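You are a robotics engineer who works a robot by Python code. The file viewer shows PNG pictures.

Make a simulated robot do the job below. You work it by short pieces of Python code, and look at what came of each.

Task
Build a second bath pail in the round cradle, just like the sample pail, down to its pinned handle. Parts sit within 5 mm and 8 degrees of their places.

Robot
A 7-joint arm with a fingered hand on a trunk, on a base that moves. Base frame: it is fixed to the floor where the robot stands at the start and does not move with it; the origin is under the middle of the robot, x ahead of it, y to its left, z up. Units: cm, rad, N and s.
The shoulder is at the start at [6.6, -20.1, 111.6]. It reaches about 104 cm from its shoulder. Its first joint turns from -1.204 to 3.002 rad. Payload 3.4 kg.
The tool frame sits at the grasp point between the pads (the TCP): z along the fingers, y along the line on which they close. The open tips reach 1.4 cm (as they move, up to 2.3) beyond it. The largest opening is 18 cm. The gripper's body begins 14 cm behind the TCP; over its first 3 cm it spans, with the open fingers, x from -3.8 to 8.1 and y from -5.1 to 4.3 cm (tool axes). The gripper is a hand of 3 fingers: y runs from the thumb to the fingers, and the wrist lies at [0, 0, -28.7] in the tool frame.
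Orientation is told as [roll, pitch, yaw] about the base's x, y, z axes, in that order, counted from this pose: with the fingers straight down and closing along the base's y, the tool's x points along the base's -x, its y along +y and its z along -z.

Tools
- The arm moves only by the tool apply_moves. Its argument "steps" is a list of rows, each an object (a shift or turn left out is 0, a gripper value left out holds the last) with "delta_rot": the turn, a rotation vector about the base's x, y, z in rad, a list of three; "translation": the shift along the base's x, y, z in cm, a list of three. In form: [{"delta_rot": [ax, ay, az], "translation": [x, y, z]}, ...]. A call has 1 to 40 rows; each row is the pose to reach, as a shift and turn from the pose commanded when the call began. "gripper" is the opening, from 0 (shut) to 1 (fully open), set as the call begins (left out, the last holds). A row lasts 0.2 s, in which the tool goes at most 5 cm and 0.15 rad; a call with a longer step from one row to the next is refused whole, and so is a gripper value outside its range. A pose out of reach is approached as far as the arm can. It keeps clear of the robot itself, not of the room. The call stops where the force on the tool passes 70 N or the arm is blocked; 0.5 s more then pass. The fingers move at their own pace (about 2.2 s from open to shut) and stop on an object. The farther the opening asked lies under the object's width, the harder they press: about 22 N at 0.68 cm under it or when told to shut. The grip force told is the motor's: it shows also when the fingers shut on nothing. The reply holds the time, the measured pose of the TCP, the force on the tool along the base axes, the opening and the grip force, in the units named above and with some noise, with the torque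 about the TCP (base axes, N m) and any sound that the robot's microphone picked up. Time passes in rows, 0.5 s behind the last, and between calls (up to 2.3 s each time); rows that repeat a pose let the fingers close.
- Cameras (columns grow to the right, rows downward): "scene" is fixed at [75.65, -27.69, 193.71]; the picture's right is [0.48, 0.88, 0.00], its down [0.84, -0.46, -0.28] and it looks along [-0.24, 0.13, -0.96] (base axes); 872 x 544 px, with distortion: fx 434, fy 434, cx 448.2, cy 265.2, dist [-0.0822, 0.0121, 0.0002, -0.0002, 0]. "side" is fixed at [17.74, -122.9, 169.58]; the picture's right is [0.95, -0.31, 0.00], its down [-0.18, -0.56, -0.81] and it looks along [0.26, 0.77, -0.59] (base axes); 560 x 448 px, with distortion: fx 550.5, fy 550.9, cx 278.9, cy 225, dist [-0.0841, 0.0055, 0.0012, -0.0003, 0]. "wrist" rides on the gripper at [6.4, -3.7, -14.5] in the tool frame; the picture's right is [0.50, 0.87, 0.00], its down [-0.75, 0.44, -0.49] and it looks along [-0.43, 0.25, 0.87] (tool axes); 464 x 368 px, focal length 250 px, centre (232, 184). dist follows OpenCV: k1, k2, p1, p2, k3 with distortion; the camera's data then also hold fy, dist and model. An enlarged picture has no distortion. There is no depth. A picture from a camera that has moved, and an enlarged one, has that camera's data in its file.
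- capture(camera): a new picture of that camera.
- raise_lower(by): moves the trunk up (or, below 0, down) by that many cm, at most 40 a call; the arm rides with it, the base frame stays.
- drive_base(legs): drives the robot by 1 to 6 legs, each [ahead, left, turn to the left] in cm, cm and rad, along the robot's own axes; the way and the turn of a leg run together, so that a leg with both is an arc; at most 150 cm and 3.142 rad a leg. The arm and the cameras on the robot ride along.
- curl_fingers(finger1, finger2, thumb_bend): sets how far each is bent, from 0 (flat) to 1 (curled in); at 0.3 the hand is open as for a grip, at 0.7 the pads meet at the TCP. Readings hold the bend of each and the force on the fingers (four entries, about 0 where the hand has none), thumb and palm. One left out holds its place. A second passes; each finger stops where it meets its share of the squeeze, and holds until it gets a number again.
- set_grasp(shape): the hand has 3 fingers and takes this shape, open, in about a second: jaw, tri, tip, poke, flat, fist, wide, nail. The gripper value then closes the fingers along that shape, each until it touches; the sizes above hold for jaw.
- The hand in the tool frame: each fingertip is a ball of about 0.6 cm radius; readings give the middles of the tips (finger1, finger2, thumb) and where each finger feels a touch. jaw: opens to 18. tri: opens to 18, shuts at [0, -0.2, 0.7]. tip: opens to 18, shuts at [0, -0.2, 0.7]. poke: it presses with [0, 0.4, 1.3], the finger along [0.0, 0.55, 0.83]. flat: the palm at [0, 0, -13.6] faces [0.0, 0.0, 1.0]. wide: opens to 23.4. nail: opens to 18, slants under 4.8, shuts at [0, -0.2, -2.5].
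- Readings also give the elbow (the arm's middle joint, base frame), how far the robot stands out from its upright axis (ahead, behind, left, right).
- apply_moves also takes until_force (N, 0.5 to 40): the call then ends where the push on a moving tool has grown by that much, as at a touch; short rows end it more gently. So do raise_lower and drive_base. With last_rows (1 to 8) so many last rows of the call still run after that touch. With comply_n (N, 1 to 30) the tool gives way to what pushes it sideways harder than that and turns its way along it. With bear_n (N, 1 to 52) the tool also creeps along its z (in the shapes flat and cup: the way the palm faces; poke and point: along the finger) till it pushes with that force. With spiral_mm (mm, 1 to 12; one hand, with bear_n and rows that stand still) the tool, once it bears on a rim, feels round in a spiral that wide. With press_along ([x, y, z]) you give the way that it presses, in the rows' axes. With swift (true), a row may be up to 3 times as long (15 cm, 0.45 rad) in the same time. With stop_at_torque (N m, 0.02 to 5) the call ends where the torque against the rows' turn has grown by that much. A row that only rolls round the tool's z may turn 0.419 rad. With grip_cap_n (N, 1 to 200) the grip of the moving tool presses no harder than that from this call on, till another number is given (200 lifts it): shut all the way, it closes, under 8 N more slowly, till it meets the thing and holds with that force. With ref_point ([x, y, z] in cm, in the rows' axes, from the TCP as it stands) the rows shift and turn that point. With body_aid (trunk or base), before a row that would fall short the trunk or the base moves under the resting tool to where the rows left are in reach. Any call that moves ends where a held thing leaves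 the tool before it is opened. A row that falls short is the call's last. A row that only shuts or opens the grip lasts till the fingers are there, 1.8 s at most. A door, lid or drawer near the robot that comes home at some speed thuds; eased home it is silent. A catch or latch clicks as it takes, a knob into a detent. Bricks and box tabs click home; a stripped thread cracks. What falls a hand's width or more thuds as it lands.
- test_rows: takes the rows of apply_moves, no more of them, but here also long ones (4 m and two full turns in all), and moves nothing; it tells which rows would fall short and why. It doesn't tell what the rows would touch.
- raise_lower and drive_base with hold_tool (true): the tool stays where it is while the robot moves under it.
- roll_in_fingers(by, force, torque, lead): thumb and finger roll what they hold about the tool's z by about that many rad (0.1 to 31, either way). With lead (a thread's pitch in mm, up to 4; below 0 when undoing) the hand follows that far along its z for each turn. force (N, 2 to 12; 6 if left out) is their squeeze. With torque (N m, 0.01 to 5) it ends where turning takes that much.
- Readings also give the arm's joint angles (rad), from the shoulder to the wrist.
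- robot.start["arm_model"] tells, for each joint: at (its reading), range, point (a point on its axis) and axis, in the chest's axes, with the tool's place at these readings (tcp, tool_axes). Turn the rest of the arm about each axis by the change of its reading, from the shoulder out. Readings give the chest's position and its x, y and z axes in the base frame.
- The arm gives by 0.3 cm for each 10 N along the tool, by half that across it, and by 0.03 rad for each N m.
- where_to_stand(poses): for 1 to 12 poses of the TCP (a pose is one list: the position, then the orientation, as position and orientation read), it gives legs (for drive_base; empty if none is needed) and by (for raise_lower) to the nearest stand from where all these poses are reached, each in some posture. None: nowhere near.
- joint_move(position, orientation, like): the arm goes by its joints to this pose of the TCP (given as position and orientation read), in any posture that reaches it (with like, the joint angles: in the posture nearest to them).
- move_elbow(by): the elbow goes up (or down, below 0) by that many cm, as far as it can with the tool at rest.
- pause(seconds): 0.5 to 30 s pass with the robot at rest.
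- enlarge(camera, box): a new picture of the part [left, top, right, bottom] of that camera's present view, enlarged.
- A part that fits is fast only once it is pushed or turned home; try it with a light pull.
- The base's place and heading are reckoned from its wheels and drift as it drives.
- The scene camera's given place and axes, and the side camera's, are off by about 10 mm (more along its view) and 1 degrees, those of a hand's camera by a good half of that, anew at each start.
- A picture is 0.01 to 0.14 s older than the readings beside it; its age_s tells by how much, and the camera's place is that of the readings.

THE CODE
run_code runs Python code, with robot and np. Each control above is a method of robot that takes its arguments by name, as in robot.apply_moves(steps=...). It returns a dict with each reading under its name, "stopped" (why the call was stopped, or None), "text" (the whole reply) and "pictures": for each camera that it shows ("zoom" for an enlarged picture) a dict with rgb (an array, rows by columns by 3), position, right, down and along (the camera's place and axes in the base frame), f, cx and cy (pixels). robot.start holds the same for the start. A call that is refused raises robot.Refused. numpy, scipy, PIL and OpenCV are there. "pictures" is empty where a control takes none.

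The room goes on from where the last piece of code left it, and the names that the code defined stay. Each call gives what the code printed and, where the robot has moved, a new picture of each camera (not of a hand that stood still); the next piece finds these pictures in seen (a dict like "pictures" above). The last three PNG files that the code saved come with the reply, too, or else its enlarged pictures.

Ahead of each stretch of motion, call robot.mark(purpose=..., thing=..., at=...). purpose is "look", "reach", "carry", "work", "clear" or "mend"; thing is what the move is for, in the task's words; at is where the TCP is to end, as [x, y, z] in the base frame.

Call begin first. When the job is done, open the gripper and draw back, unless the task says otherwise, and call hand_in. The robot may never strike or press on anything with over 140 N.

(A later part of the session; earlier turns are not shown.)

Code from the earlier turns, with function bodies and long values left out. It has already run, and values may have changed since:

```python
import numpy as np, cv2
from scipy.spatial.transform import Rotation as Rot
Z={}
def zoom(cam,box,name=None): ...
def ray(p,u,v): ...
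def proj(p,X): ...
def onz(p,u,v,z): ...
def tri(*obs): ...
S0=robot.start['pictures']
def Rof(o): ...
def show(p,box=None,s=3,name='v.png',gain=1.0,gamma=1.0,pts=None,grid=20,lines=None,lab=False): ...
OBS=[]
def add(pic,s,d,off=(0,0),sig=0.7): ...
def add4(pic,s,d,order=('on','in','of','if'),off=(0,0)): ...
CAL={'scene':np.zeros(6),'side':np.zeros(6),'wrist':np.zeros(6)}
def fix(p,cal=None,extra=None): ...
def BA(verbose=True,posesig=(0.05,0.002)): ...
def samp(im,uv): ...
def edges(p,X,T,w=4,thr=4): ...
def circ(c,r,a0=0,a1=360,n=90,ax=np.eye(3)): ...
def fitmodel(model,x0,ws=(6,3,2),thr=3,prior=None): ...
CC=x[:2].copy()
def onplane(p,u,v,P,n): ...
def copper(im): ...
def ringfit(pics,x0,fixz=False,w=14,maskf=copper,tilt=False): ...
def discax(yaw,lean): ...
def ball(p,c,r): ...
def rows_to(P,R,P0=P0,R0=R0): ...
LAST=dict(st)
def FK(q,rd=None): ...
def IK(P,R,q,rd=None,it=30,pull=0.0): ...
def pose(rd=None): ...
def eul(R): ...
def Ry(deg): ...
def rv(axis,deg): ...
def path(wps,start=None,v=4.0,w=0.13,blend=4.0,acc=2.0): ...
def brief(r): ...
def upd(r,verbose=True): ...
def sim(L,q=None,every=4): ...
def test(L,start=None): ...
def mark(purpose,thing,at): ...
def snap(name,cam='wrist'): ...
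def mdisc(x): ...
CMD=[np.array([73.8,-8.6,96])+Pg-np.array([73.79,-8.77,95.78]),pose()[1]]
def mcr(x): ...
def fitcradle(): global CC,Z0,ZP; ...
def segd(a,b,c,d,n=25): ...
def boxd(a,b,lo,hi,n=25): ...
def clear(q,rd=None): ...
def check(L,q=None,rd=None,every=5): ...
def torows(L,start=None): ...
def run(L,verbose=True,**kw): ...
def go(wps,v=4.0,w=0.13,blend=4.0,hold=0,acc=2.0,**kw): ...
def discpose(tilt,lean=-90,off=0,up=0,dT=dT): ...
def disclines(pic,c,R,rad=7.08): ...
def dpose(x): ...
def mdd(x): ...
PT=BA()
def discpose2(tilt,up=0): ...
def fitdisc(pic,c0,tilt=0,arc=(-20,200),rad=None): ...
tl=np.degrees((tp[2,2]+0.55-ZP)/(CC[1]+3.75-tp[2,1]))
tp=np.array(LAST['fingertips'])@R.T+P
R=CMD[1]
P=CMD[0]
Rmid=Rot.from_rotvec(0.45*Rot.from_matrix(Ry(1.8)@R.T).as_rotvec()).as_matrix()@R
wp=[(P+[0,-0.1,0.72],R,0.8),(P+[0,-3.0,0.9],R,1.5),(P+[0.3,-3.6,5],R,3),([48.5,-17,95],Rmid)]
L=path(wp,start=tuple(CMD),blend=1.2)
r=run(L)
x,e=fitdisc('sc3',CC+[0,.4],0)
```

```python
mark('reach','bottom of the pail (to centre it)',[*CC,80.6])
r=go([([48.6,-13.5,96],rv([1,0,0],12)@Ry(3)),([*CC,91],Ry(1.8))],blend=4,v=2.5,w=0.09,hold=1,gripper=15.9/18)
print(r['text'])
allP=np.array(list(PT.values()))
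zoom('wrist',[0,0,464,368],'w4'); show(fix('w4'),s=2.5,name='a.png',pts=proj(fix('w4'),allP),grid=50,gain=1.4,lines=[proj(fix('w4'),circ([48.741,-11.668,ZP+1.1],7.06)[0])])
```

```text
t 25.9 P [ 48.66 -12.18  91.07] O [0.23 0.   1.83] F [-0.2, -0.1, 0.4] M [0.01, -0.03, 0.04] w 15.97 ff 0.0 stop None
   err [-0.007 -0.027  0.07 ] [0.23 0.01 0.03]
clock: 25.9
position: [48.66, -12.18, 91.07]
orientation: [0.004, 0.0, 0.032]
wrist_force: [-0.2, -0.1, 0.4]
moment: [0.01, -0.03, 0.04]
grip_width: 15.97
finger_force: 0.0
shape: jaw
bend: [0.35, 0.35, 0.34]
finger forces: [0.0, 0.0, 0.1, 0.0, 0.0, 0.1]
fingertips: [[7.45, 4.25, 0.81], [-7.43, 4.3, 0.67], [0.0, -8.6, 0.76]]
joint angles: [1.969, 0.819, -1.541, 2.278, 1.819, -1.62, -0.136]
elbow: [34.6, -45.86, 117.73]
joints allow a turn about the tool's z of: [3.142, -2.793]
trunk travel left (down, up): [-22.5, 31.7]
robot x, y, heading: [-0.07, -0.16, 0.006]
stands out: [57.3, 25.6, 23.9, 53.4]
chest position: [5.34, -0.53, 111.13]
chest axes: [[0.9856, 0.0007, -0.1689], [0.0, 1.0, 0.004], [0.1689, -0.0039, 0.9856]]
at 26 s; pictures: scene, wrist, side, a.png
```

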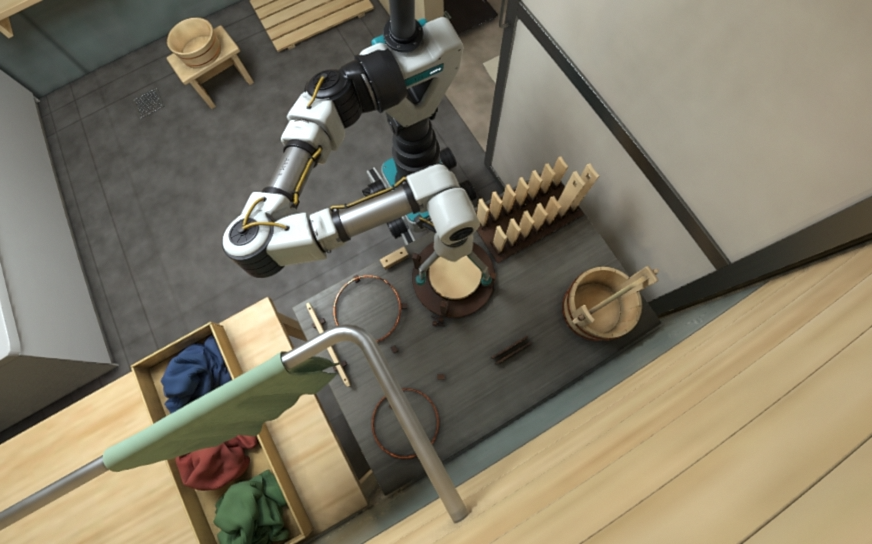

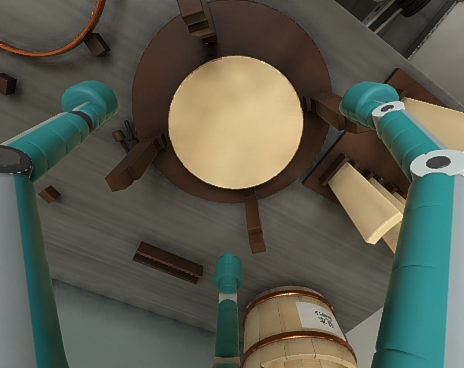

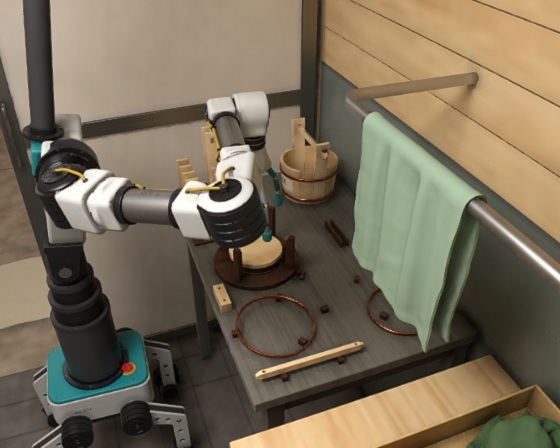

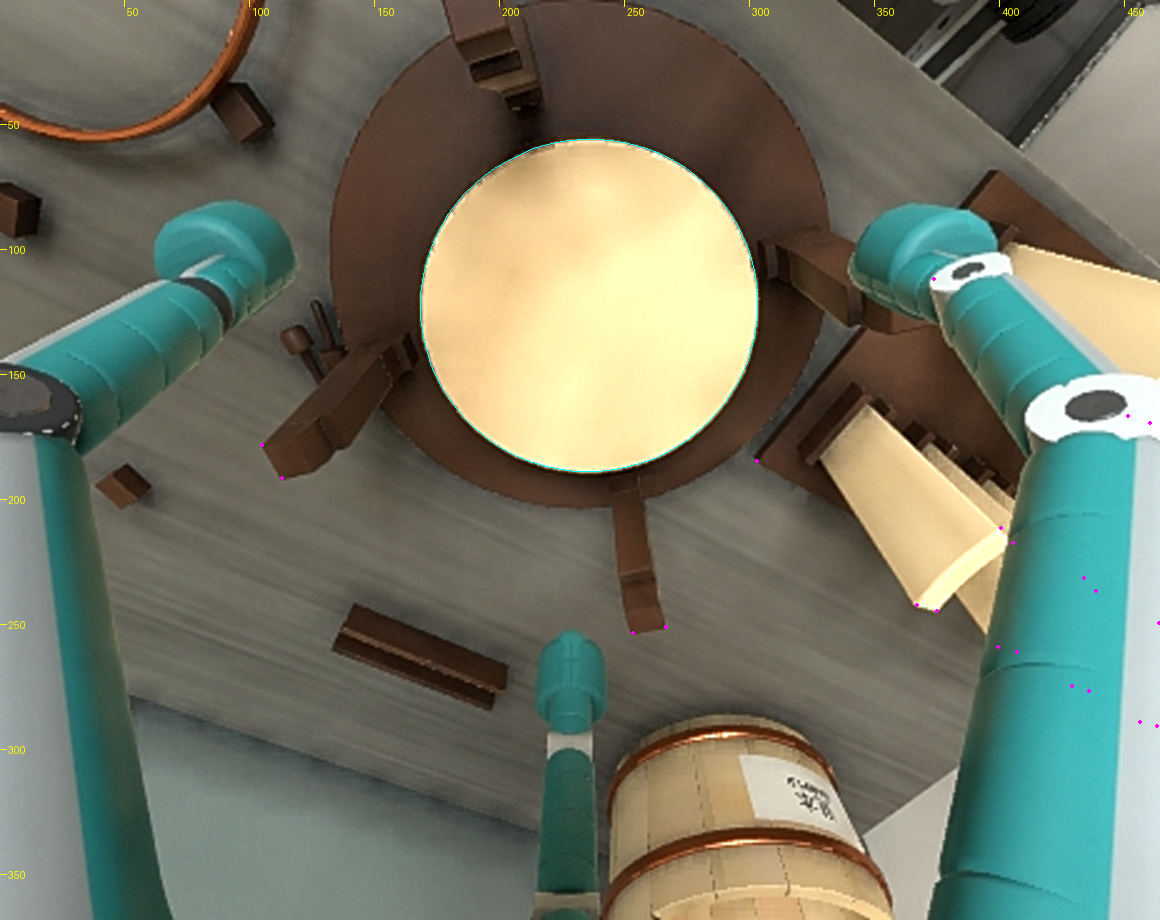

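```python
zoom('wrist',[90,120,290,270],'w4_p'); zoom('wrist',[290,130,420,260],'w4_r'); zoom('wrist',[150,40,320,205],'w4_d')
r=go([([*CC,80.65],Ry(1.8))],v=2.5)
if not r['stopped']:
    r=run([tuple(CMD)]*3,gripper=13.6/18,grip_cap_n=5)
    print(r['text'])
zoom('wrist',[0,0,464,368],'w5')
def fitflat(pic,c0,z,r0,arcs=((0,360),),ws=(6,3,2)):
    m=lambda x:[(pic,*circ([x[0],x[1],z],x[2],a,b,n=int((b-a)/3))) for a,b in arcs]
    x,e,n=fitmodel(m,[*c0,r0],ws=ws); return x,e,[proj(fix(pic),X) for k,X,T in m(x)]
x,e,l=fitflat('w4_d',[48.74,-11.67],ZP+1.1,7.06); print('before',x,e)
x,e,l=fitflat('w5',CC+[0,.2],ZP+1.1,7.06); print('now',x,e,x[:2]-CC)
show(fix('w5'),s=2,name='a.png',lines=l,grid=50)
show(fix('w4_p'),s=2.5,name='b.png',pts=proj(fix('w4_p'),allP),grid=50,gain=1.8)
show(fix('w4_r'),s=2.5,name='c.png',pts=proj(fix('w4_r'),allP),grid=50,gain=1.2)
```

```text
t 27.8 P [ 48.57 -11.99  80.77] O [0.23 0.   1.83] F [0.4, -0.2, -0.4] M [-0.01, 0.0, 0.0] w 15.97 ff 0.1 stop None
   err [-0.097  0.163  0.12 ] [0.23 0.01 0.03]
t 28.9 P [ 48.59 -12.01  80.76] O [0.23 0.   1.83] F [0.2, 0.5, -0.5] M [-0.01, 0.04, -0.01] w 13.83 ff 5.5 stop None
   err [-0.077  0.143  0.11 ] [0.23 0.01 0.03]
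clock: 28.9
position: [48.59, -12.01, 80.76]
orientation: [0.004, 0.0, 0.032]
wrist_force: [0.2, 0.5, -0.5]
mean force: [0.2, 0.21, 0.18]
moment: [-0.01, 0.04, -0.01]
grip_width: 13.83
finger_force: 5.5
shape: jaw
bend: [0.39, 0.39, 0.4]
finger forces: [4.5, 4.8, 0.0, 0.1, 3.6, 0.0]
fingertips: [[6.56, 3.71, 0.76], [-6.55, 3.62, 0.73], [0.02, -7.29, 0.8]]
touch: [[6.24, 3.51, 0.76], [-6.26, 3.6, 0.82], [0.0, -6.8, 0.75]]
joint angles: [1.798, 0.827, -1.674, 2.313, 1.559, -1.501, -0.12]
elbow: [35.27, -46.14, 112.45]
joints allow a turn about the tool's z of: [3.142, -2.793]
trunk travel left (down, up): [-21.8, 32.5]
robot x, y, heading: [-0.07, -0.16, 0.006]
stands out: [56.8, 25.6, 23.9, 53.8]
chest position: [5.35, -0.53, 111.12]
chest axes: [[0.9856, 0.0007, -0.1691], [0.0, 1.0, 0.004], [0.1691, -0.0039, 0.9856]]
before [ 48.752 -11.68    7.054] 0.22958979393046466
now [ 48.737 -12.018   7.023] 0.03315707473443078 [0.07  0.134]
at 29 s; pictures: scene, wrist, side, a.png, b.png, c.png
```

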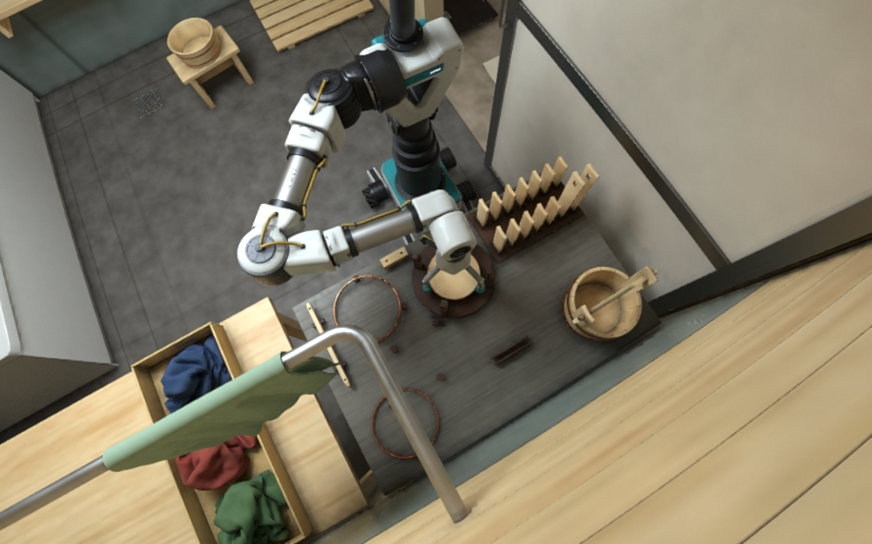

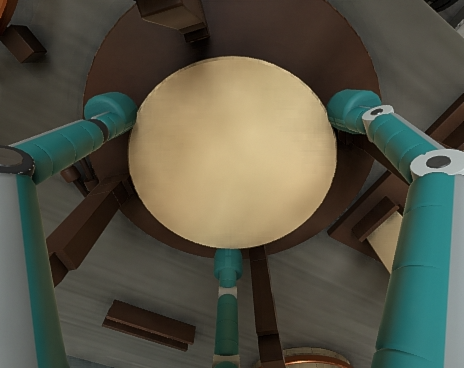

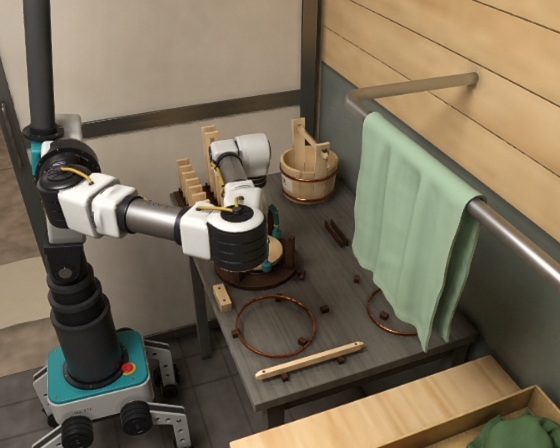

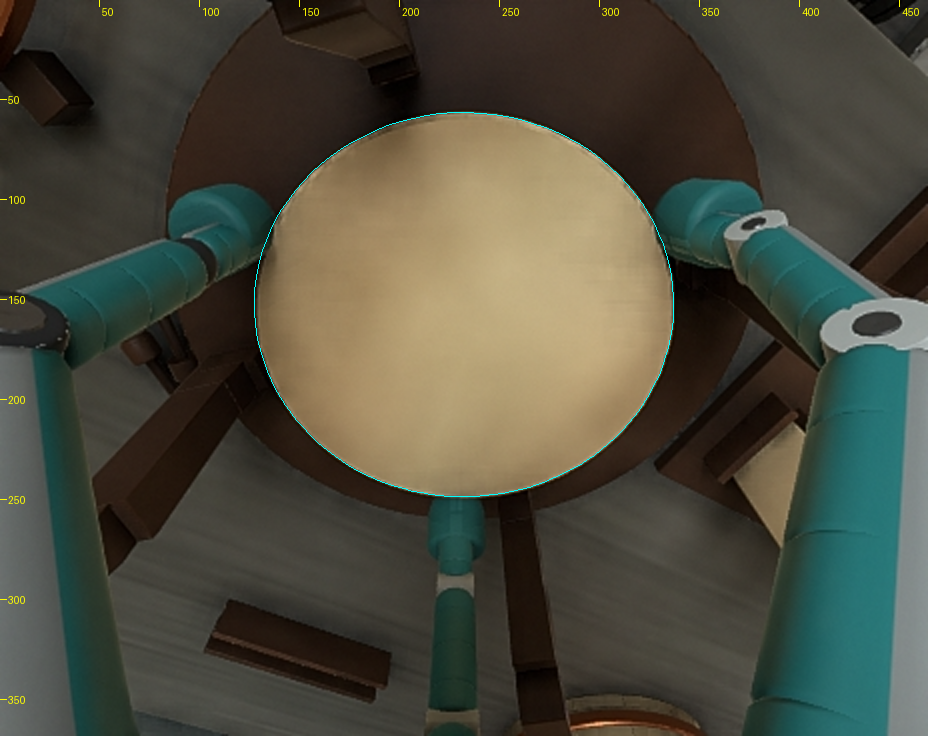

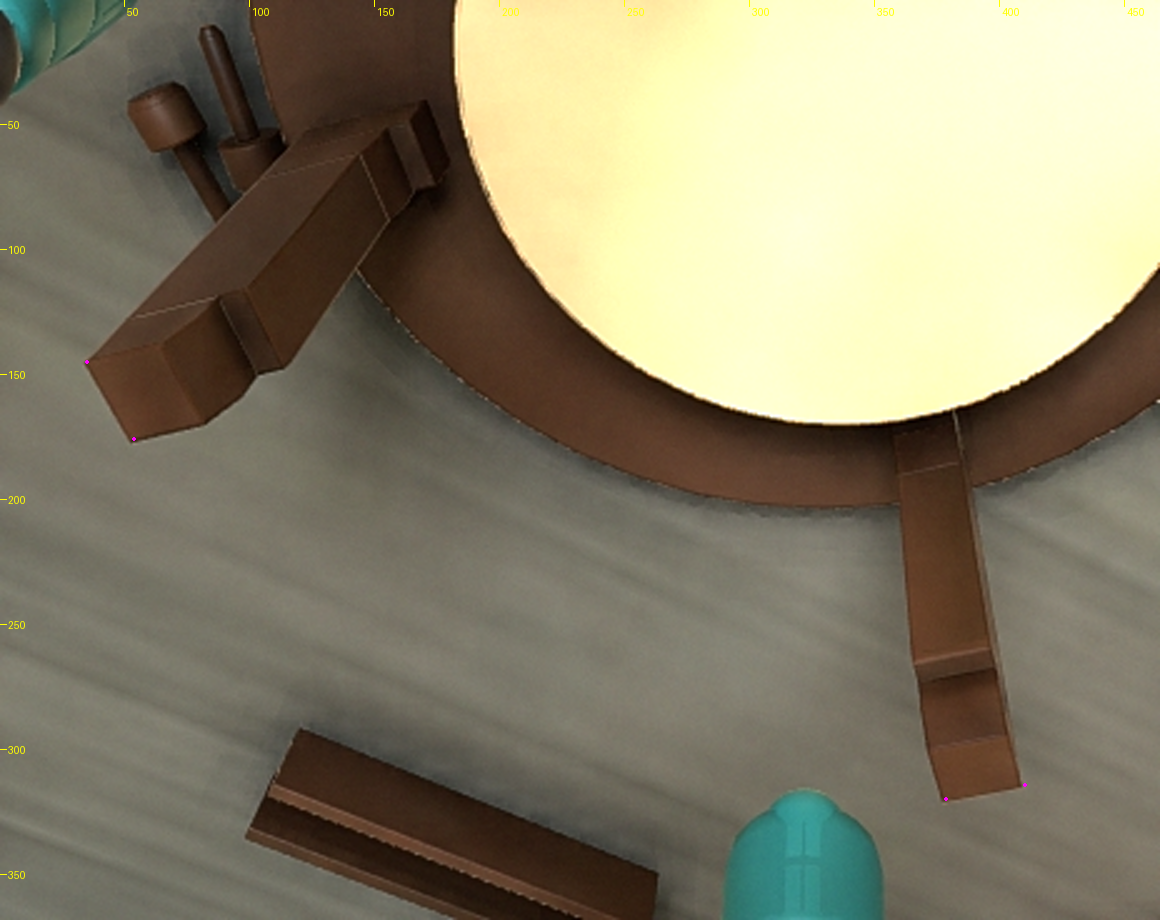

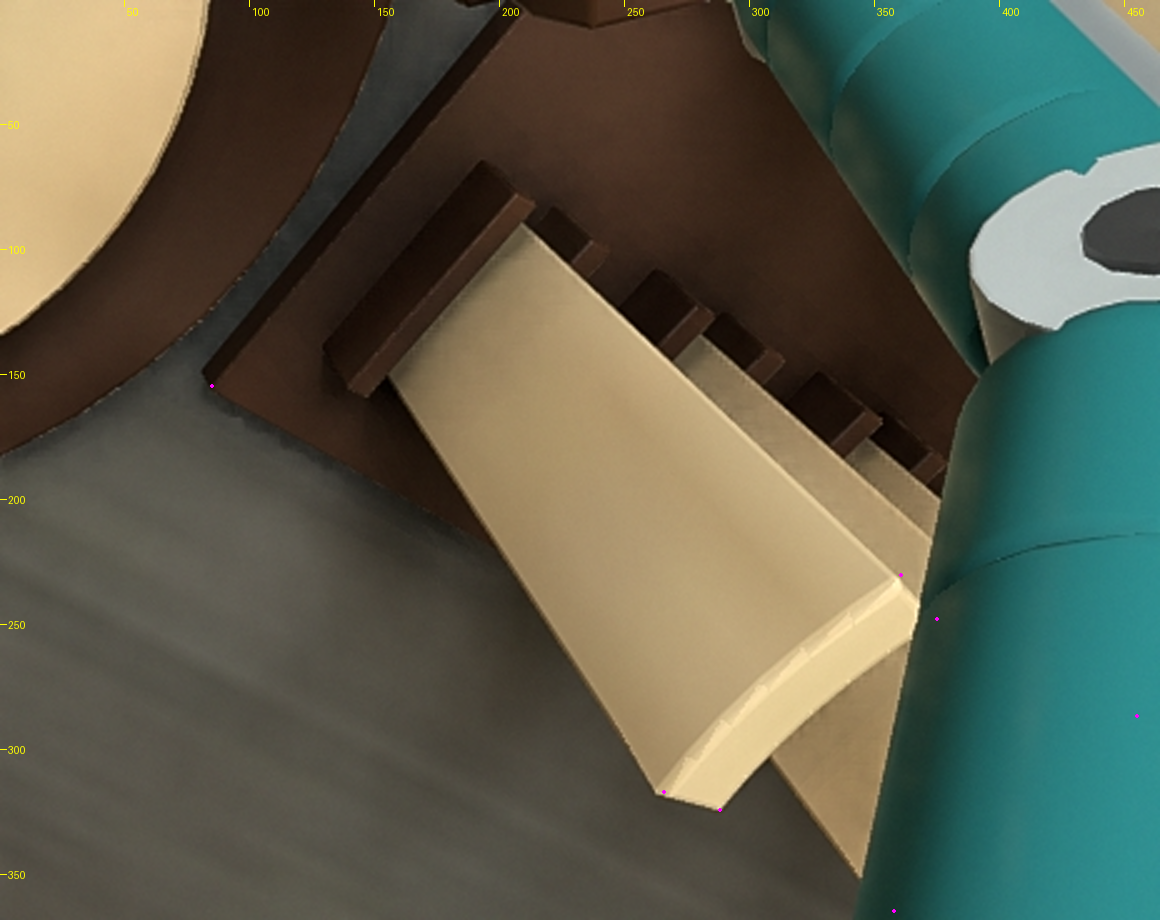

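```python
add('w4_p',2.5,dict(Pc2=(86,362),Pc1=(132,442),Pb2=(944,801),Pb1=(1023,787)))
add('w4_r',2.5,dict(Rk1=(212,388),B0of=(657,794),B0if=(720,811),B0on=(898,577)))
old=dict(PT); PT=BA(False); fitcradle(); print(CAL['wrist'])
xd_,e,l=fitflat('w5',CC+[0,.2],ZP+1.1,7.06); print('disc',xd_,e)
xp,e,l2=fitflat('w5',CC,Z0-0.1,11.4,arcs=((-115,-95),(-170,-155),(165,190),(55,125),(-35,20)),ws=(3,2,1.5)); print('plate',xp,e,xd_[:2]-xp[:2])
xp4,e,l4=fitflat('w4',CC,Z0-0.1,11.4,arcs=((-125,-60),(-170,-145),(150,190),(55,125),(-25,35)),ws=(3,2,1.5)); print('plate w4',xp4,e)
show(fix('w5'),s=2.5,name='a.png',lines=l+l2,grid=50,gain=1.8)
zoom('scene',[380,225,525,315],'sc3'); x,e=fitdisc('sc3',CC+[0,.1],0); print(x,e,x[:2]-CC)
```

```text
cradle [ 49.317 -11.6    77.911   3.722  76.078  11.274] 0.26752876817456883 posts centre [ 49.314 -11.603  86.348]
[-0.27  -0.183  1.168  0.002  0.016 -0.011]
disc [ 49.34  -11.846   6.948] 0.26618304824939976
plate [ 49.299 -11.725  11.264] 0.1354053206244765 [ 0.04  -0.121]
plate w4 [ 49.35  -11.744  11.336] 0.21582187887002435
[ 49.362 -11.603   6.999] 0.07222036562173254 [ 0.046 -0.003]
at 29 s; pictures: a.png, b.png
```

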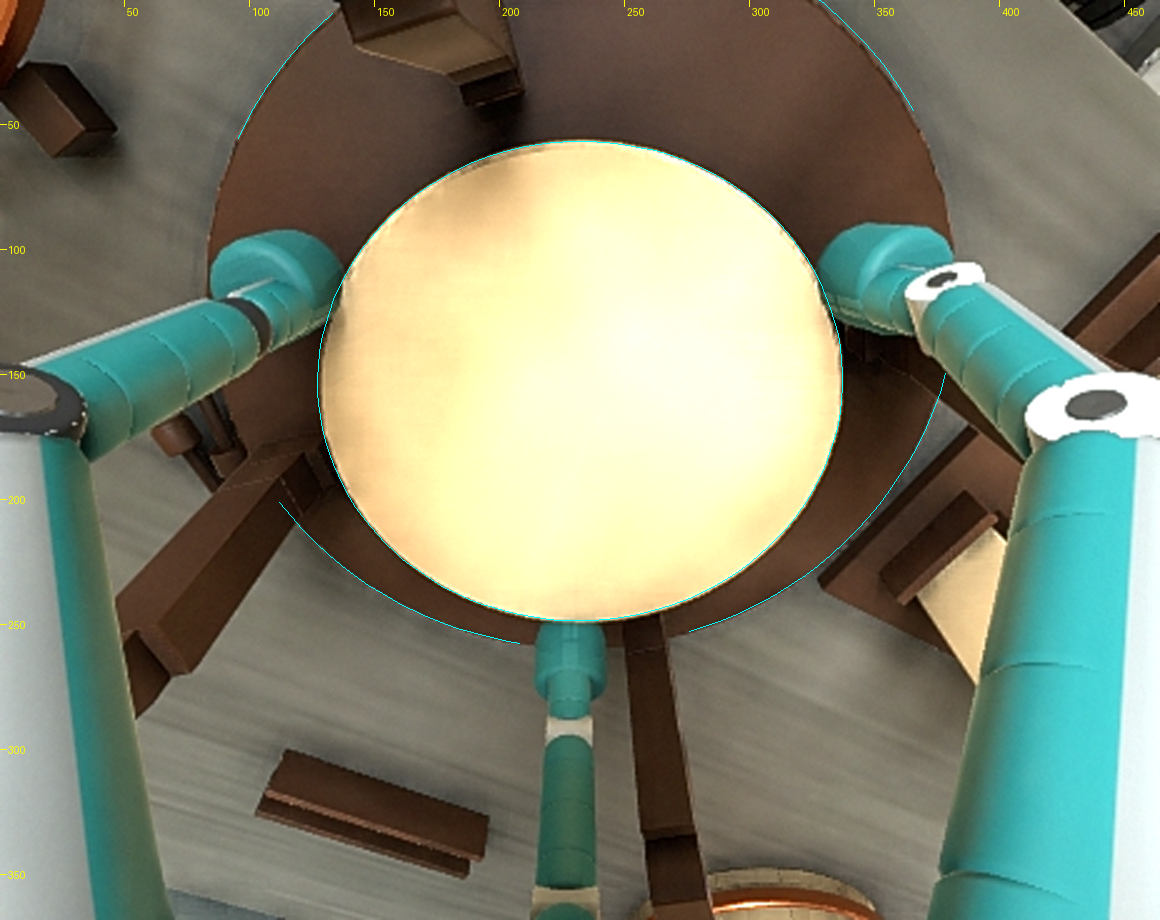

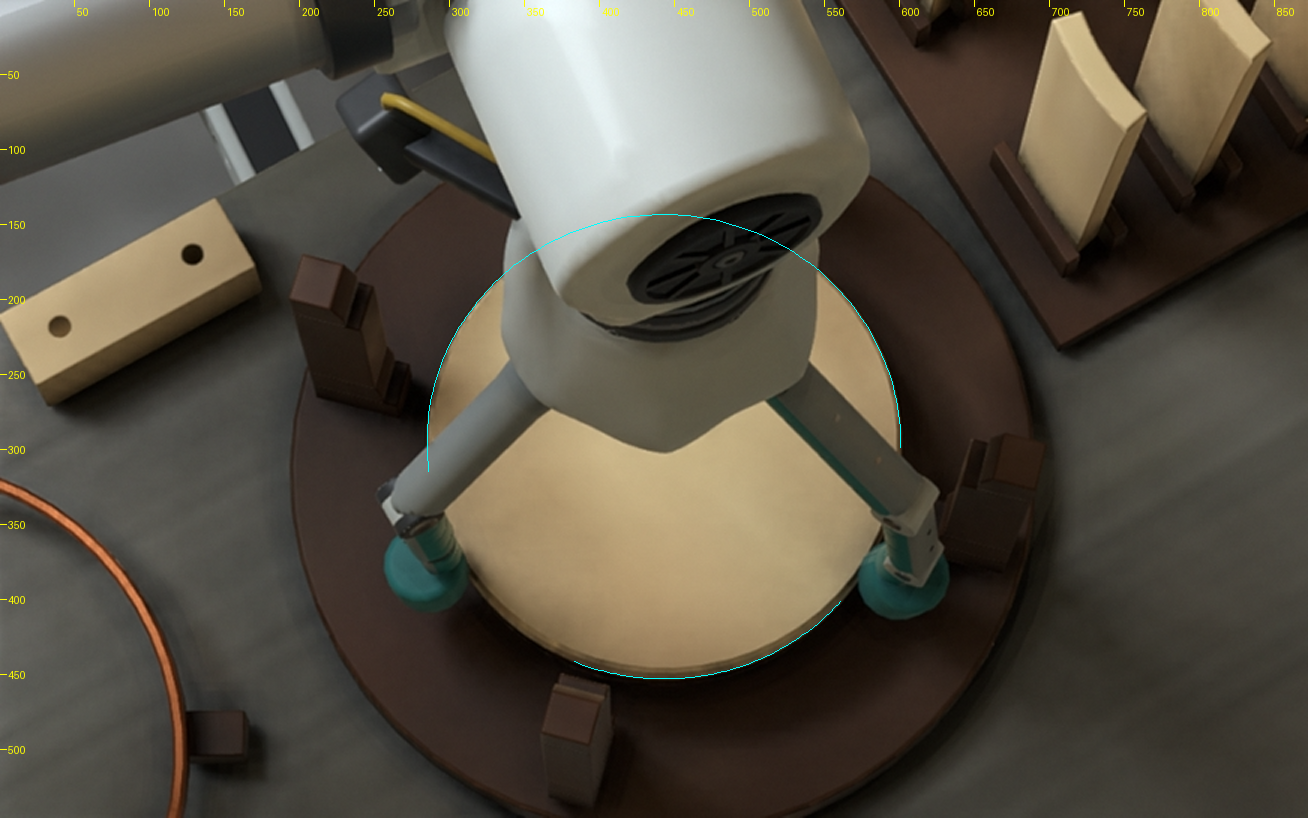

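```python
OBS[:]=[o for o in OBS if o[0]!='w3_d']
PT=BA(); fitcradle()
xd_,e,l=fitflat('w5',CC+[0,.1],ZP+1.1,7.06); print('disc',xd_,e)
xp,e,l2=fitflat('w5',CC,Z0-0.1,11.4,arcs=((-115,-95),(-170,-155),(165,190),(55,125),(-35,20)),ws=(3,2,1.5)); print('plate',xp,e,xd_[:2]-xp[:2])
xp4,e,l4=fitflat('w4',CC,Z0-0.1,11.4,arcs=((-125,-60),(-170,-145),(150,190),(55,125),(-25,35)),ws=(3,2,1.5)); print('plate w4',xp4,e)
x,e=fitdisc('sc3',CC+[0,.1],0); print(x,e,x[:2]-CC)
```

```text
scene [ 0.05  -0.394  1.314] [ 0.132 -0.427 -0.5  ] sd [0.177 0.148 0.234] [0.07  0.089 0.083]
side [ 0.15  -0.259  0.14 ] [0.394 0.18  0.361] sd [0.237 0.147 0.346] [0.056 0.085 0.061]
wrist [ 0.23   0.065 -0.45 ] [ 0.516 -0.039 -0.428] sd [0.076 0.062 0.111] [0.077 0.092 0.096]
sc_cr2 8 rms 0.64 []
sc_han 9 rms 0.50 []
sc_pail 9 rms 0.72 []
sc_rack 60 rms 0.70 []
sd_cr 7 rms 0.48 []
sd_han 9 rms 0.56 []
sd_pail 9 rms 0.81 []
sd_rack 48 rms 0.60 []
sd_tall 10 rms 0.64 []
w0_pail 12 rms 0.75 []
w0_rack 36 rms 0.47 []
w1_c 2 rms 0.59 []
w1_rack 26 rms 0.46 []
w1_s 5 rms 0.55 []
w3_r 11 rms 0.72 []
w4_p 4 rms 0.35 []
w4_r 4 rms 0.52 []
pt sd [0.076 0.081 0.09 ]
E [[-0.016  0.045 -0.01 ]
 [ 0.011 -0.013 -0.008]
 [ 0.013 -0.01  -0.016]
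 [-0.003 -0.02   0.031]] [[-0.037 -0.003 -0.064]
 [ 0.028  0.005 -0.003]
 [ 0.094  0.035  0.033]
 [-0.029 -0.042 -0.012]]
cradle [ 48.659 -12.159  79.184   3.753  77.368  11.367] 0.24413240011136447 posts centre [ 48.659 -12.128  87.611]
disc [ 48.722 -12.009   7.026] 0.22292250123084392
plate [ 48.72  -12.005  11.349] 0.025111295732908892 [ 0.002 -0.004]
plate w4 [ 48.694 -12.152  11.404] 0.2373402707077775
[ 48.7   -12.152   7.061] 0.05008491177551591 [0.041 0.007]
at 29 s; pictures: b.png
```

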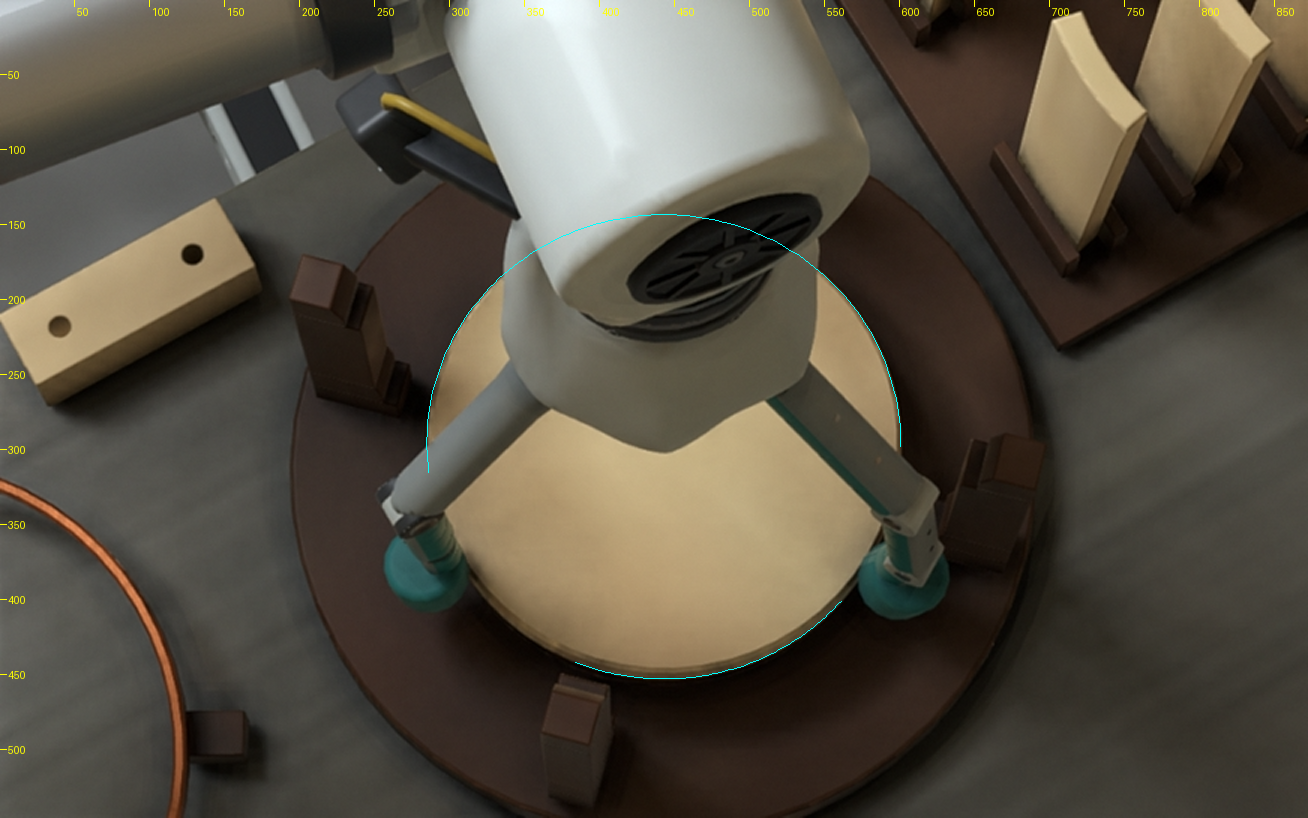

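```python
def camM(p):
    M=np.c_[p['right'],p['down'],p['along']]; U,_,Vt=np.linalg.svd(M); return U@Vt
data=[('w0',[38.31,25.55,110.86],[-0.001,0.003,0.0],None,None),('w1',[73.79,-8.77,95.78],[0.002,-0.005,1.6],[73.8,-8.6,96],Ry(91.7)),
('w2_g',[73.11,-8.15,89.07],[-0.003,0.001,1.602],[73.097,-8.068,89.089],Ry(91.8)),
('w3',[48.73,-17.39,91.46],[1.22,-0.006,-0.004],[48.693,-17.344,91.383],rv([1,0,0],70)@Ry(0)),
('w4',[48.66,-12.18,91.07],[0.004,0,0.032],[48.667,-12.153,91],Ry(1.8)),('w5',[48.59,-12.01,80.76],[0.004,0,0.032],[48.667,-12.153,80.65],Ry(1.8))]
M0=Rof(data[0][2]).T@camM(Z['w0'])
for n,P,O,Pc,Rc in data:
    R=Rof(O); M=camM(Z[n]); s='%s rd: %s %s'%(n,R.T@(Z[n]['position']-P),np.degrees(Rot.from_matrix(R.T@M@M0.T).as_rotvec()))
    if Pc: s+='   cmd: %s %s'%(Rc.T@(Z[n]['position']-Pc),np.degrees(Rot.from_matrix(Rc.T@M@M0.T).as_rotvec()))
    print(s)
print(M0)
```

```text
w0 rd: [  6.273  -3.924 -14.427] [0. 0. 0.]
w1 rd: [  6.543  -3.839 -14.601] [0.025 0.235 0.008]   cmd: [  6.787  -3.85  -14.34 ] [-0.09  -0.052  0.034]
w2_g rd: [  6.536  -3.822 -14.482] [0.032 0.078 0.058]   cmd: [  6.604  -3.787 -14.481] [0.204 0.135 0.07 ]
w3 rd: [  6.09   -3.687 -14.692] [0.039 0.192 0.335]   cmd: [  6.123  -3.631 -14.733] [ 0.138 -0.142  0.091]
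w4 rd: [  6.289  -3.863 -14.566] [ 0.08   0.202 -0.017]   cmd: [  6.294  -3.951 -14.62 ] [-0.149  0.202 -0.05 ]
w5 rd: [  6.12   -3.908 -14.456] [ 0.031  0.229 -0.066]   cmd: [  6.19   -3.824 -14.55 ] [-0.198  0.229 -0.1  ]
[[ 0.501 -0.752 -0.429]
 [ 0.866  0.436  0.247]
 [ 0.001 -0.495  0.869]]
at 29 s; pictures: none, as the robot has not moved
```

```python
CMD[0]=CMD[0]+np.array([0.1,-0.2,0.05])
h2=ringfit(['sc_h2','sd_h2'],[76.55,-41.1,76.45,8.37]); print(h2); H2=h2[0]
h1=ringfit(['sc_h1','sd_h1'],[45.95,-36.6,77.8,9.0]); print(h1); H1=h1[0]
s1=fix('S0scene'); s2=fix('S0side')
print('towel',tri((s1,287,361),(s2,370,119)),tri((s1,337,364),(s2,353,250)),'rail',tri((s1,459,512),(s2,473,79)),tri((s1,358,337),(s2,353,98)))
for v in (150,180,210,240): 
    row=S0['side']['rgb'][v,340:380].astype(int); u=340+np.argmax((row[:,1]>150)&(row[:,1]>row[:,0]+8)); print(v,u,onplane(s2,u,v,[59,0,0],np.array([1.,0,0])))
L=path([([*CC,91],Ry(1.8)),([58,-20,91],Ry(1.8)),([H2[0]-1.5,H2[1]+2,85],Ry(1.8)),([H2[0],H2[1],77.5],Ry(1.8))],start=tuple(CMD),blend=6)
q=check(L,every=2)
```

```text
(array([ 76.65 , -41.208,  76.579,   8.333]), np.float64(0.2673421102932147), [(np.int64(98), array([0.372, 0.442])), (np.int64(54), array([0.422, 0.75 ]))])
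(array([ 45.946, -36.594,  77.867,   8.97 ]), np.float64(0.3803309005433108), [(np.int64(90), array([0.173, 0.38 ])), (np.int64(114), array([0.502, 0.764]))])
towel (array([ 60.42 , -45.87 , 130.342]), [0.21, 0.21]) (array([ 59.471, -45.411, 102.032]), [0.02, 0.02]) rail (array([ 89.539, -33.781, 129.901]), [0.16, 0.16]) (array([ 62.053, -35.467, 129.866]), [0.13, 0.13])
150 362 [ 59.    -46.219 124.854]
180 358 [ 59.    -45.738 118.502]
210 355 [ 59.    -45.63  111.873]
240 353 [ 59.    -45.942 105.017]
0 [ 48.8 -12.3  81.9] [ 1.81  0.82 -1.66  2.29  1.59 -1.51 -0.13] elb [ 35. -47. 113.] wr [ 49. -12. 111.] 0.000
2 [ 48.7 -12.2  89. ] [ 1.93  0.82 -1.57  2.27  1.76 -1.6  -0.14] elb [ 35. -46. 116.] wr [ 49. -12. 118.] 0.000
4 [ 53.7 -16.4  91. ] [ 1.94  0.85 -1.56  2.12  1.77 -1.65 -0.33] elb [ 34. -47. 116.] wr [ 54. -16. 120.] 0.000
6 [ 59.5 -21.7  90.5] [ 1.92  0.87 -1.58  1.93  1.73 -1.66 -0.54] elb [ 34. -48. 116.] wr [ 60. -22. 119.] 0.000
8 [ 64.6 -27.4  88.7] [ 1.88  0.86 -1.6   1.72  1.67 -1.64 -0.74] elb [ 34. -48. 115.] wr [ 65. -27. 117.] 0.000
10 [ 69.7 -33.2  86.9] [ 1.85  0.82 -1.61  1.46  1.64 -1.62 -0.96] elb [ 35. -46. 114.] wr [ 70. -33. 116.] 0.000
12 [ 74.8 -38.8  84.9] [ 1.81  0.71 -1.62  1.1   1.62 -1.59 -1.21] elb [ 38. -43. 113.] wr [ 75. -39. 114.] 0.000
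14 [ 76.4 -40.9  78.5] [ 1.71  0.64 -1.64  0.91  1.6  -1.5  -1.33] elb [ 40. -41. 110.] wr [ 76. -41. 107.] 0.000
15 [ 76.6 -41.2  77.5] [ 1.7   0.63 -1.64  0.88  1.6  -1.48 -1.35] elb [ 40. -41. 109.] wr [ 77. -41. 106.] 0.000
{'fore-rail': 6.7, 'fore-towel': -1.0}
at 29 s; pictures: none, as the robot has not moved
```

```python
mark('clear','bottom of the pail',[*CC,91])
P=CMD[0].copy()
r=run([tuple(CMD)]*2,gripper=15.9/18,grip_cap_n=200)
r=go([(P+[0,0,9.5],Ry(1.8))],v=4)
mark('reach','lower (small) hoop',[H2[0],H2[1],77.5])
r=go([([58,-21,91],Ry(1.8)),([68,-31.5,87],Ry(1.8))],blend=6,gripper=1.0)
print(r['elbow'])
r=upd(robot.move_elbow(by=18)); print(r['text'])
print({k:round(float(d),1) for k,d in clear(np.array(r['joint angles'])).items() if d<9})
zoom('scene',[380,225,525,315],'sc4'); x,e=fitdisc('sc4',CC,0); print(x,e,x[:2]-CC)
```

```text
t 30.3 P [ 48.59 -12.03  80.74] O [0.23 0.   1.83] F [0.0, 0.2, 0.1] M [0.01, 0.04, -0.01] w 16.13 ff 0.2 stop None
   err [-0.177  0.323  0.04 ] [0.23 0.01 0.03]
t 31.8 P [ 48.44 -12.05  90.33] O [0.23 0.   1.83] F [-0.3, 0.6, 0.0] M [0.02, -0.01, -0.01] w 15.99 ff 0.0 stop None
   err [-0.327  0.303  0.13 ] [0.23 0.01 0.03]
t 34.2 P [ 67.86 -31.41  87.08] O [0.23 0.11 1.83] F [-0.3, 0.1, -0.2] M [0.02, -0.02, 0.02] w 17.95 ff 0.1 stop None
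   err [-0.14  0.09  0.08] [0.23 0.12 0.03]
[34.25, -47.13, 113.79]
t 36.2 P [ 67.84 -31.4   87.12] O [0.23 0.   1.83] F [-0.3, -0.2, -0.4] M [0.0, 0.0, -0.01] w 17.95 ff 0.1 stop None
clock: 36.2
position: [67.84, -31.4, 87.12]
orientation: [0.004, 0.0, 0.032]
wrist_force: [-0.3, -0.2, -0.4]
moment: [0.0, 0.0, -0.01]
grip_width: 17.95
finger_force: 0.1
shape: jaw
bend: [0.3, 0.3, 0.28]
finger forces: [0.1, 0.0, 0.1, 0.1, 0.0, 0.0]
fingertips: [[8.4, 4.84, 0.84], [-8.46, 4.78, 0.72], [-0.01, -9.77, 0.76]]
joint angles: [2.431, 0.571, -2.56, 1.543, 2.227, -1.114, -1.082]
elbow: [34.46, -39.27, 129.93]
out of reach, approached as far as the arm can: row 1
trunk travel left (down, up): [-21.8, 32.5]
robot x, y, heading: [-0.07, -0.16, 0.006]
stands out: [77.0, 25.6, 23.9, 48.5]
chest position: [5.45, -0.37, 111.07]
chest axes: [[0.9854, 0.0006, -0.17], [0.0002, 1.0, 0.0042], [0.17, -0.0042, 0.9854]]
{'fore-rail': 3.2, 'fore-towel': 5.8, 'hand-rail': 7.5}
[ 48.703 -12.158   7.059] 0.025700936551826033 [0.044 0.001]
at 36 s; pictures: scene, wrist, side, b.png
```

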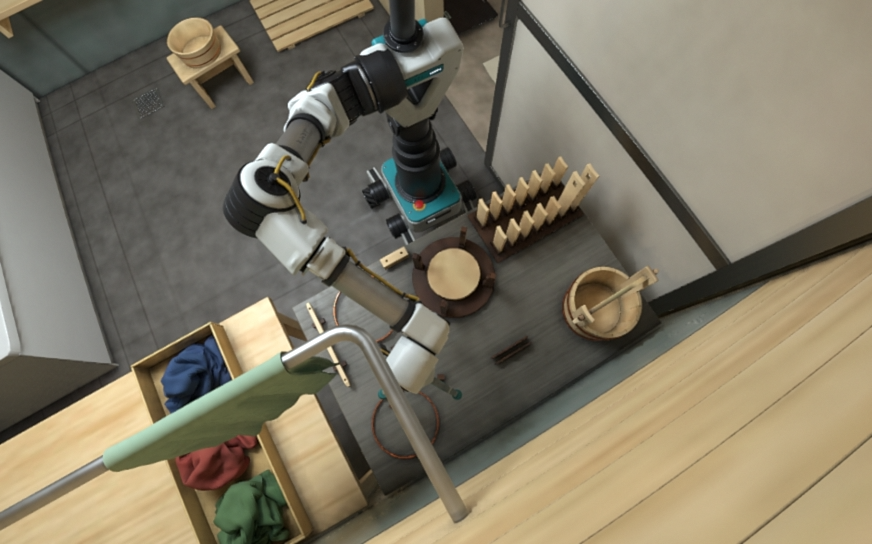

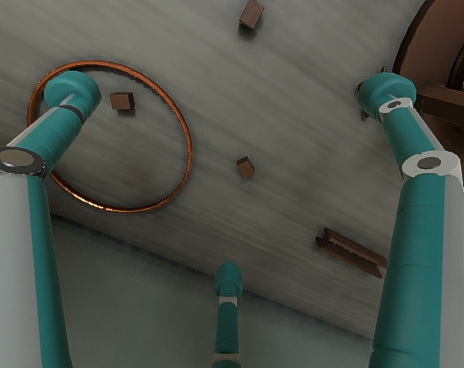

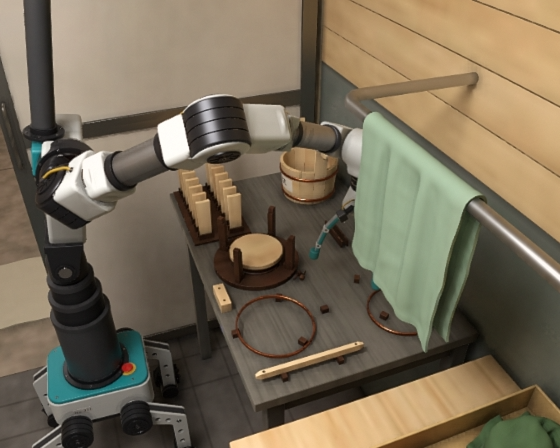

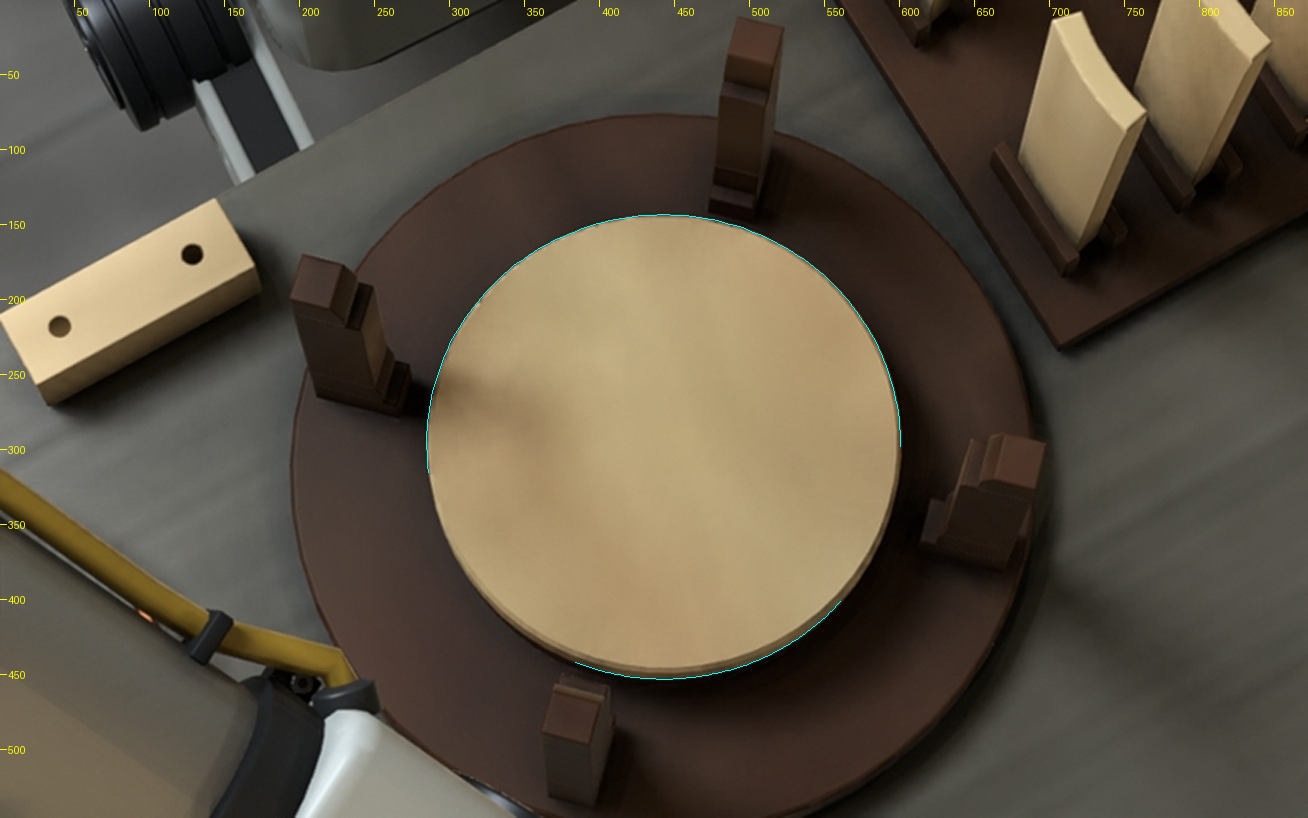

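```python
zoom('wrist',[0,40,220,230],'w6_h')
print(ringfit(['w6_h'],H2,True,w=12)); print(ringfit(['w6_h','sc_h2','sd_h2'],H2,w=12))
L=path([([H2[0]-0.5,H2[1]+0.5,82],Ry(1.8)),([H2[0],H2[1],78.2],Ry(1.8))],start=tuple(CMD),blend=3,v=3)
q=check(L,every=1); print(test(L))
```

```text
(array([ 76.866, -41.035,  76.579,   8.417]), np.float64(0.22333936201567814), [(np.int64(103), array([0.298, 0.612]))])
(array([ 76.655, -41.202,  76.592,   8.332]), np.float64(0.7163159556436792), [(np.int64(101), array([0.298, 0.595])), (np.int64(98), array([0.377, 0.442])), (np.int64(54), array([0.422, 0.743]))])
0 [ 68.8 -32.4  86.5] [ 2.39  0.56 -2.56  1.47  2.24 -1.12 -1.13] elb [ 35. -39. 129.] wr [ 69. -32. 115.] 0.000
1 [ 70.5 -34.4  85.5] [ 2.33  0.55 -2.56  1.36  2.26 -1.13 -1.2 ] elb [ 37. -39. 127.] wr [ 71. -34. 114.] 0.000
2 [ 72.4 -36.4  84.3] [ 2.26  0.53 -2.56  1.24  2.29 -1.15 -1.28] elb [ 38. -38. 126.] wr [ 72. -36. 113.] 0.000
3 [ 74.2 -38.5  83.2] [ 2.19  0.5  -2.55  1.08  2.32 -1.18 -1.38] elb [ 39. -37. 123.] wr [ 74. -39. 112.] 0.000
4 [ 76.  -40.5  81.9] [ 2.1   0.46 -2.55  0.89  2.37 -1.22 -1.48] elb [ 41. -36. 121.] wr [ 76. -41. 111.] 0.000
5 [ 76.5 -41.1  79.3] [ 2.03  0.44 -2.55  0.82  2.39 -1.21 -1.51] elb [ 42. -35. 118.] wr [ 77. -41. 108.] 0.000
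6 [ 76.6 -41.2  78.2] [ 2.01  0.43 -2.55  0.8   2.39 -1.2  -1.53] elb [ 42. -35. 118.] wr [ 77. -41. 107.] 0.000
{'fore-rail': 3.3, 'fore-towel': 0.9}
every row is in reach
fingertips at the last pose, as now bent (base frame): [[67.9, -36.5, 77.4], [84.7, -35.9, 77.5], [76.8, -50.7, 77.4]]
at 36 s; pictures: scene, wrist, side, 105_zoom.png
```

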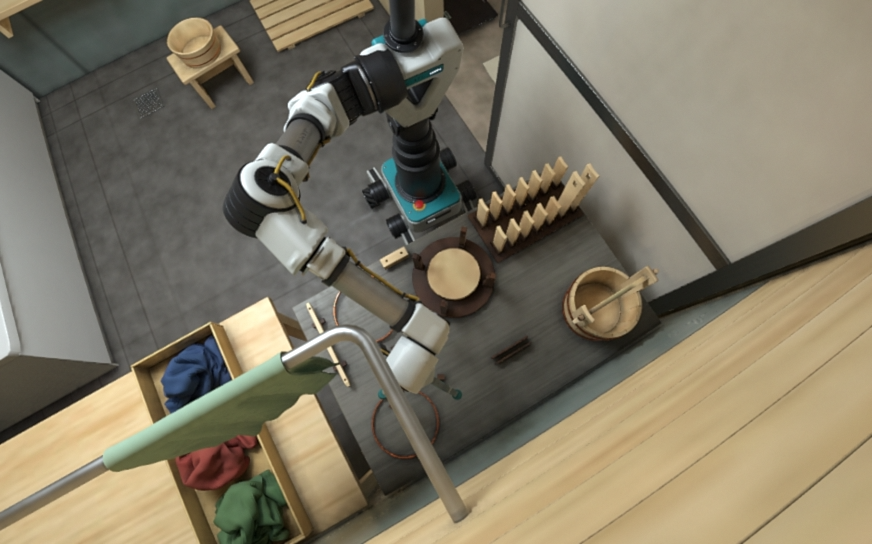

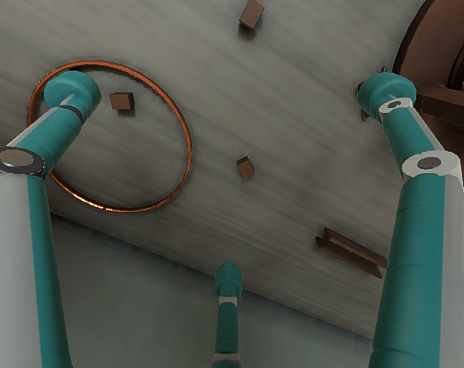

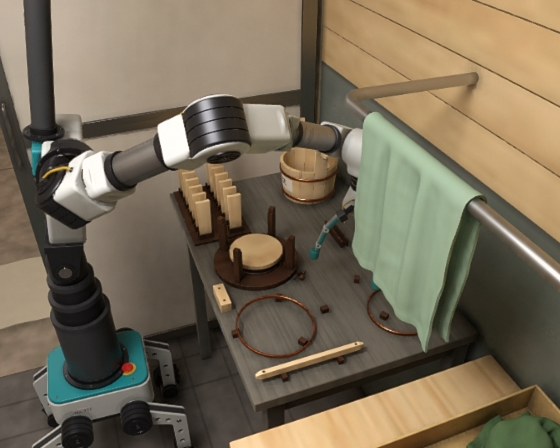

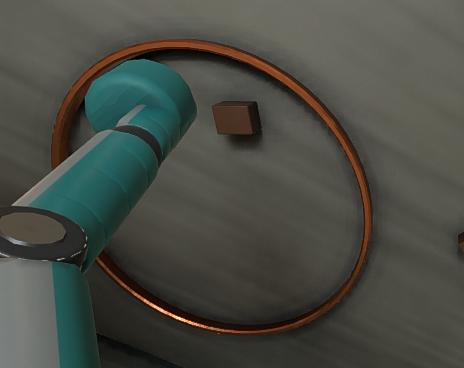

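```python
r=go([([H2[0]-0.5,H2[1]+0.5,82],Ry(1.8)),([H2[0]+.05,H2[1]+.05,78.9],Ry(1.8))],blend=3,v=3)
print(r['elbow'],{k:round(float(d),1) for k,d in clear(np.array(r['joint angles'])).items() if d<9})
def toolfrom(p):
    "true tool pose as the (uncalibrated) camera data give it"
    R=camM(p)@MT.T; return np.array(p['position'])-R@np.array([6.4,-3.7,-14.5]),R
MT=Rot.from_rotvec(np.radians([0.035,0.16,0.05])).as_matrix()@M0
zoom('wrist',[0,0,464,368],'w7')
h=ringfit(['w7'],H2,True,w=10); print(h); Pt,Rt=toolfrom(Z['w7']); print('tool',Pt,np.degrees(eul(Rt)),'hoop in tool',Rt.T@(h[0][:3]-Pt))
tp=np.array(LAST['fingertips'])@Rt.T+Pt
show(fix('w7'),s=2.5,name='a.png',lines=[proj(fix('w7'),circ(h[0][:3],h[0][3])[0])]+[ball(fix('w7'),t,.6) for t in tp],grid=50,gain=1.3)
```

```text
t 38.1 P [ 76.34 -40.84  78.59] O [0.34 0.11 1.83] F [0.6, 0.6, 0.2] M [0.0, -0.04, 0.01] w 17.95 ff 0.0 stop None
   err [-0.36   0.318 -0.31 ] [0.34 0.13 0.03]
[39.81, -40.13, 115.31] {'fore-towel': -0.7, 'fore-wall': 7.9, 'hand-towel': 7.9, 'hand-table': 8.9, 'hand-wall': 8.4}
(array([ 76.756, -41.041,  76.579,   8.458]), np.float64(0.23592349321012973), [(np.int64(108), array([0.289, 0.526]))])
tool [ 76.629 -41.066  78.788] [0.262 0.08  1.796] hoop in tool [-0.131  0.011  2.209]
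at 38 s; pictures: scene, wrist, side, a.png
```

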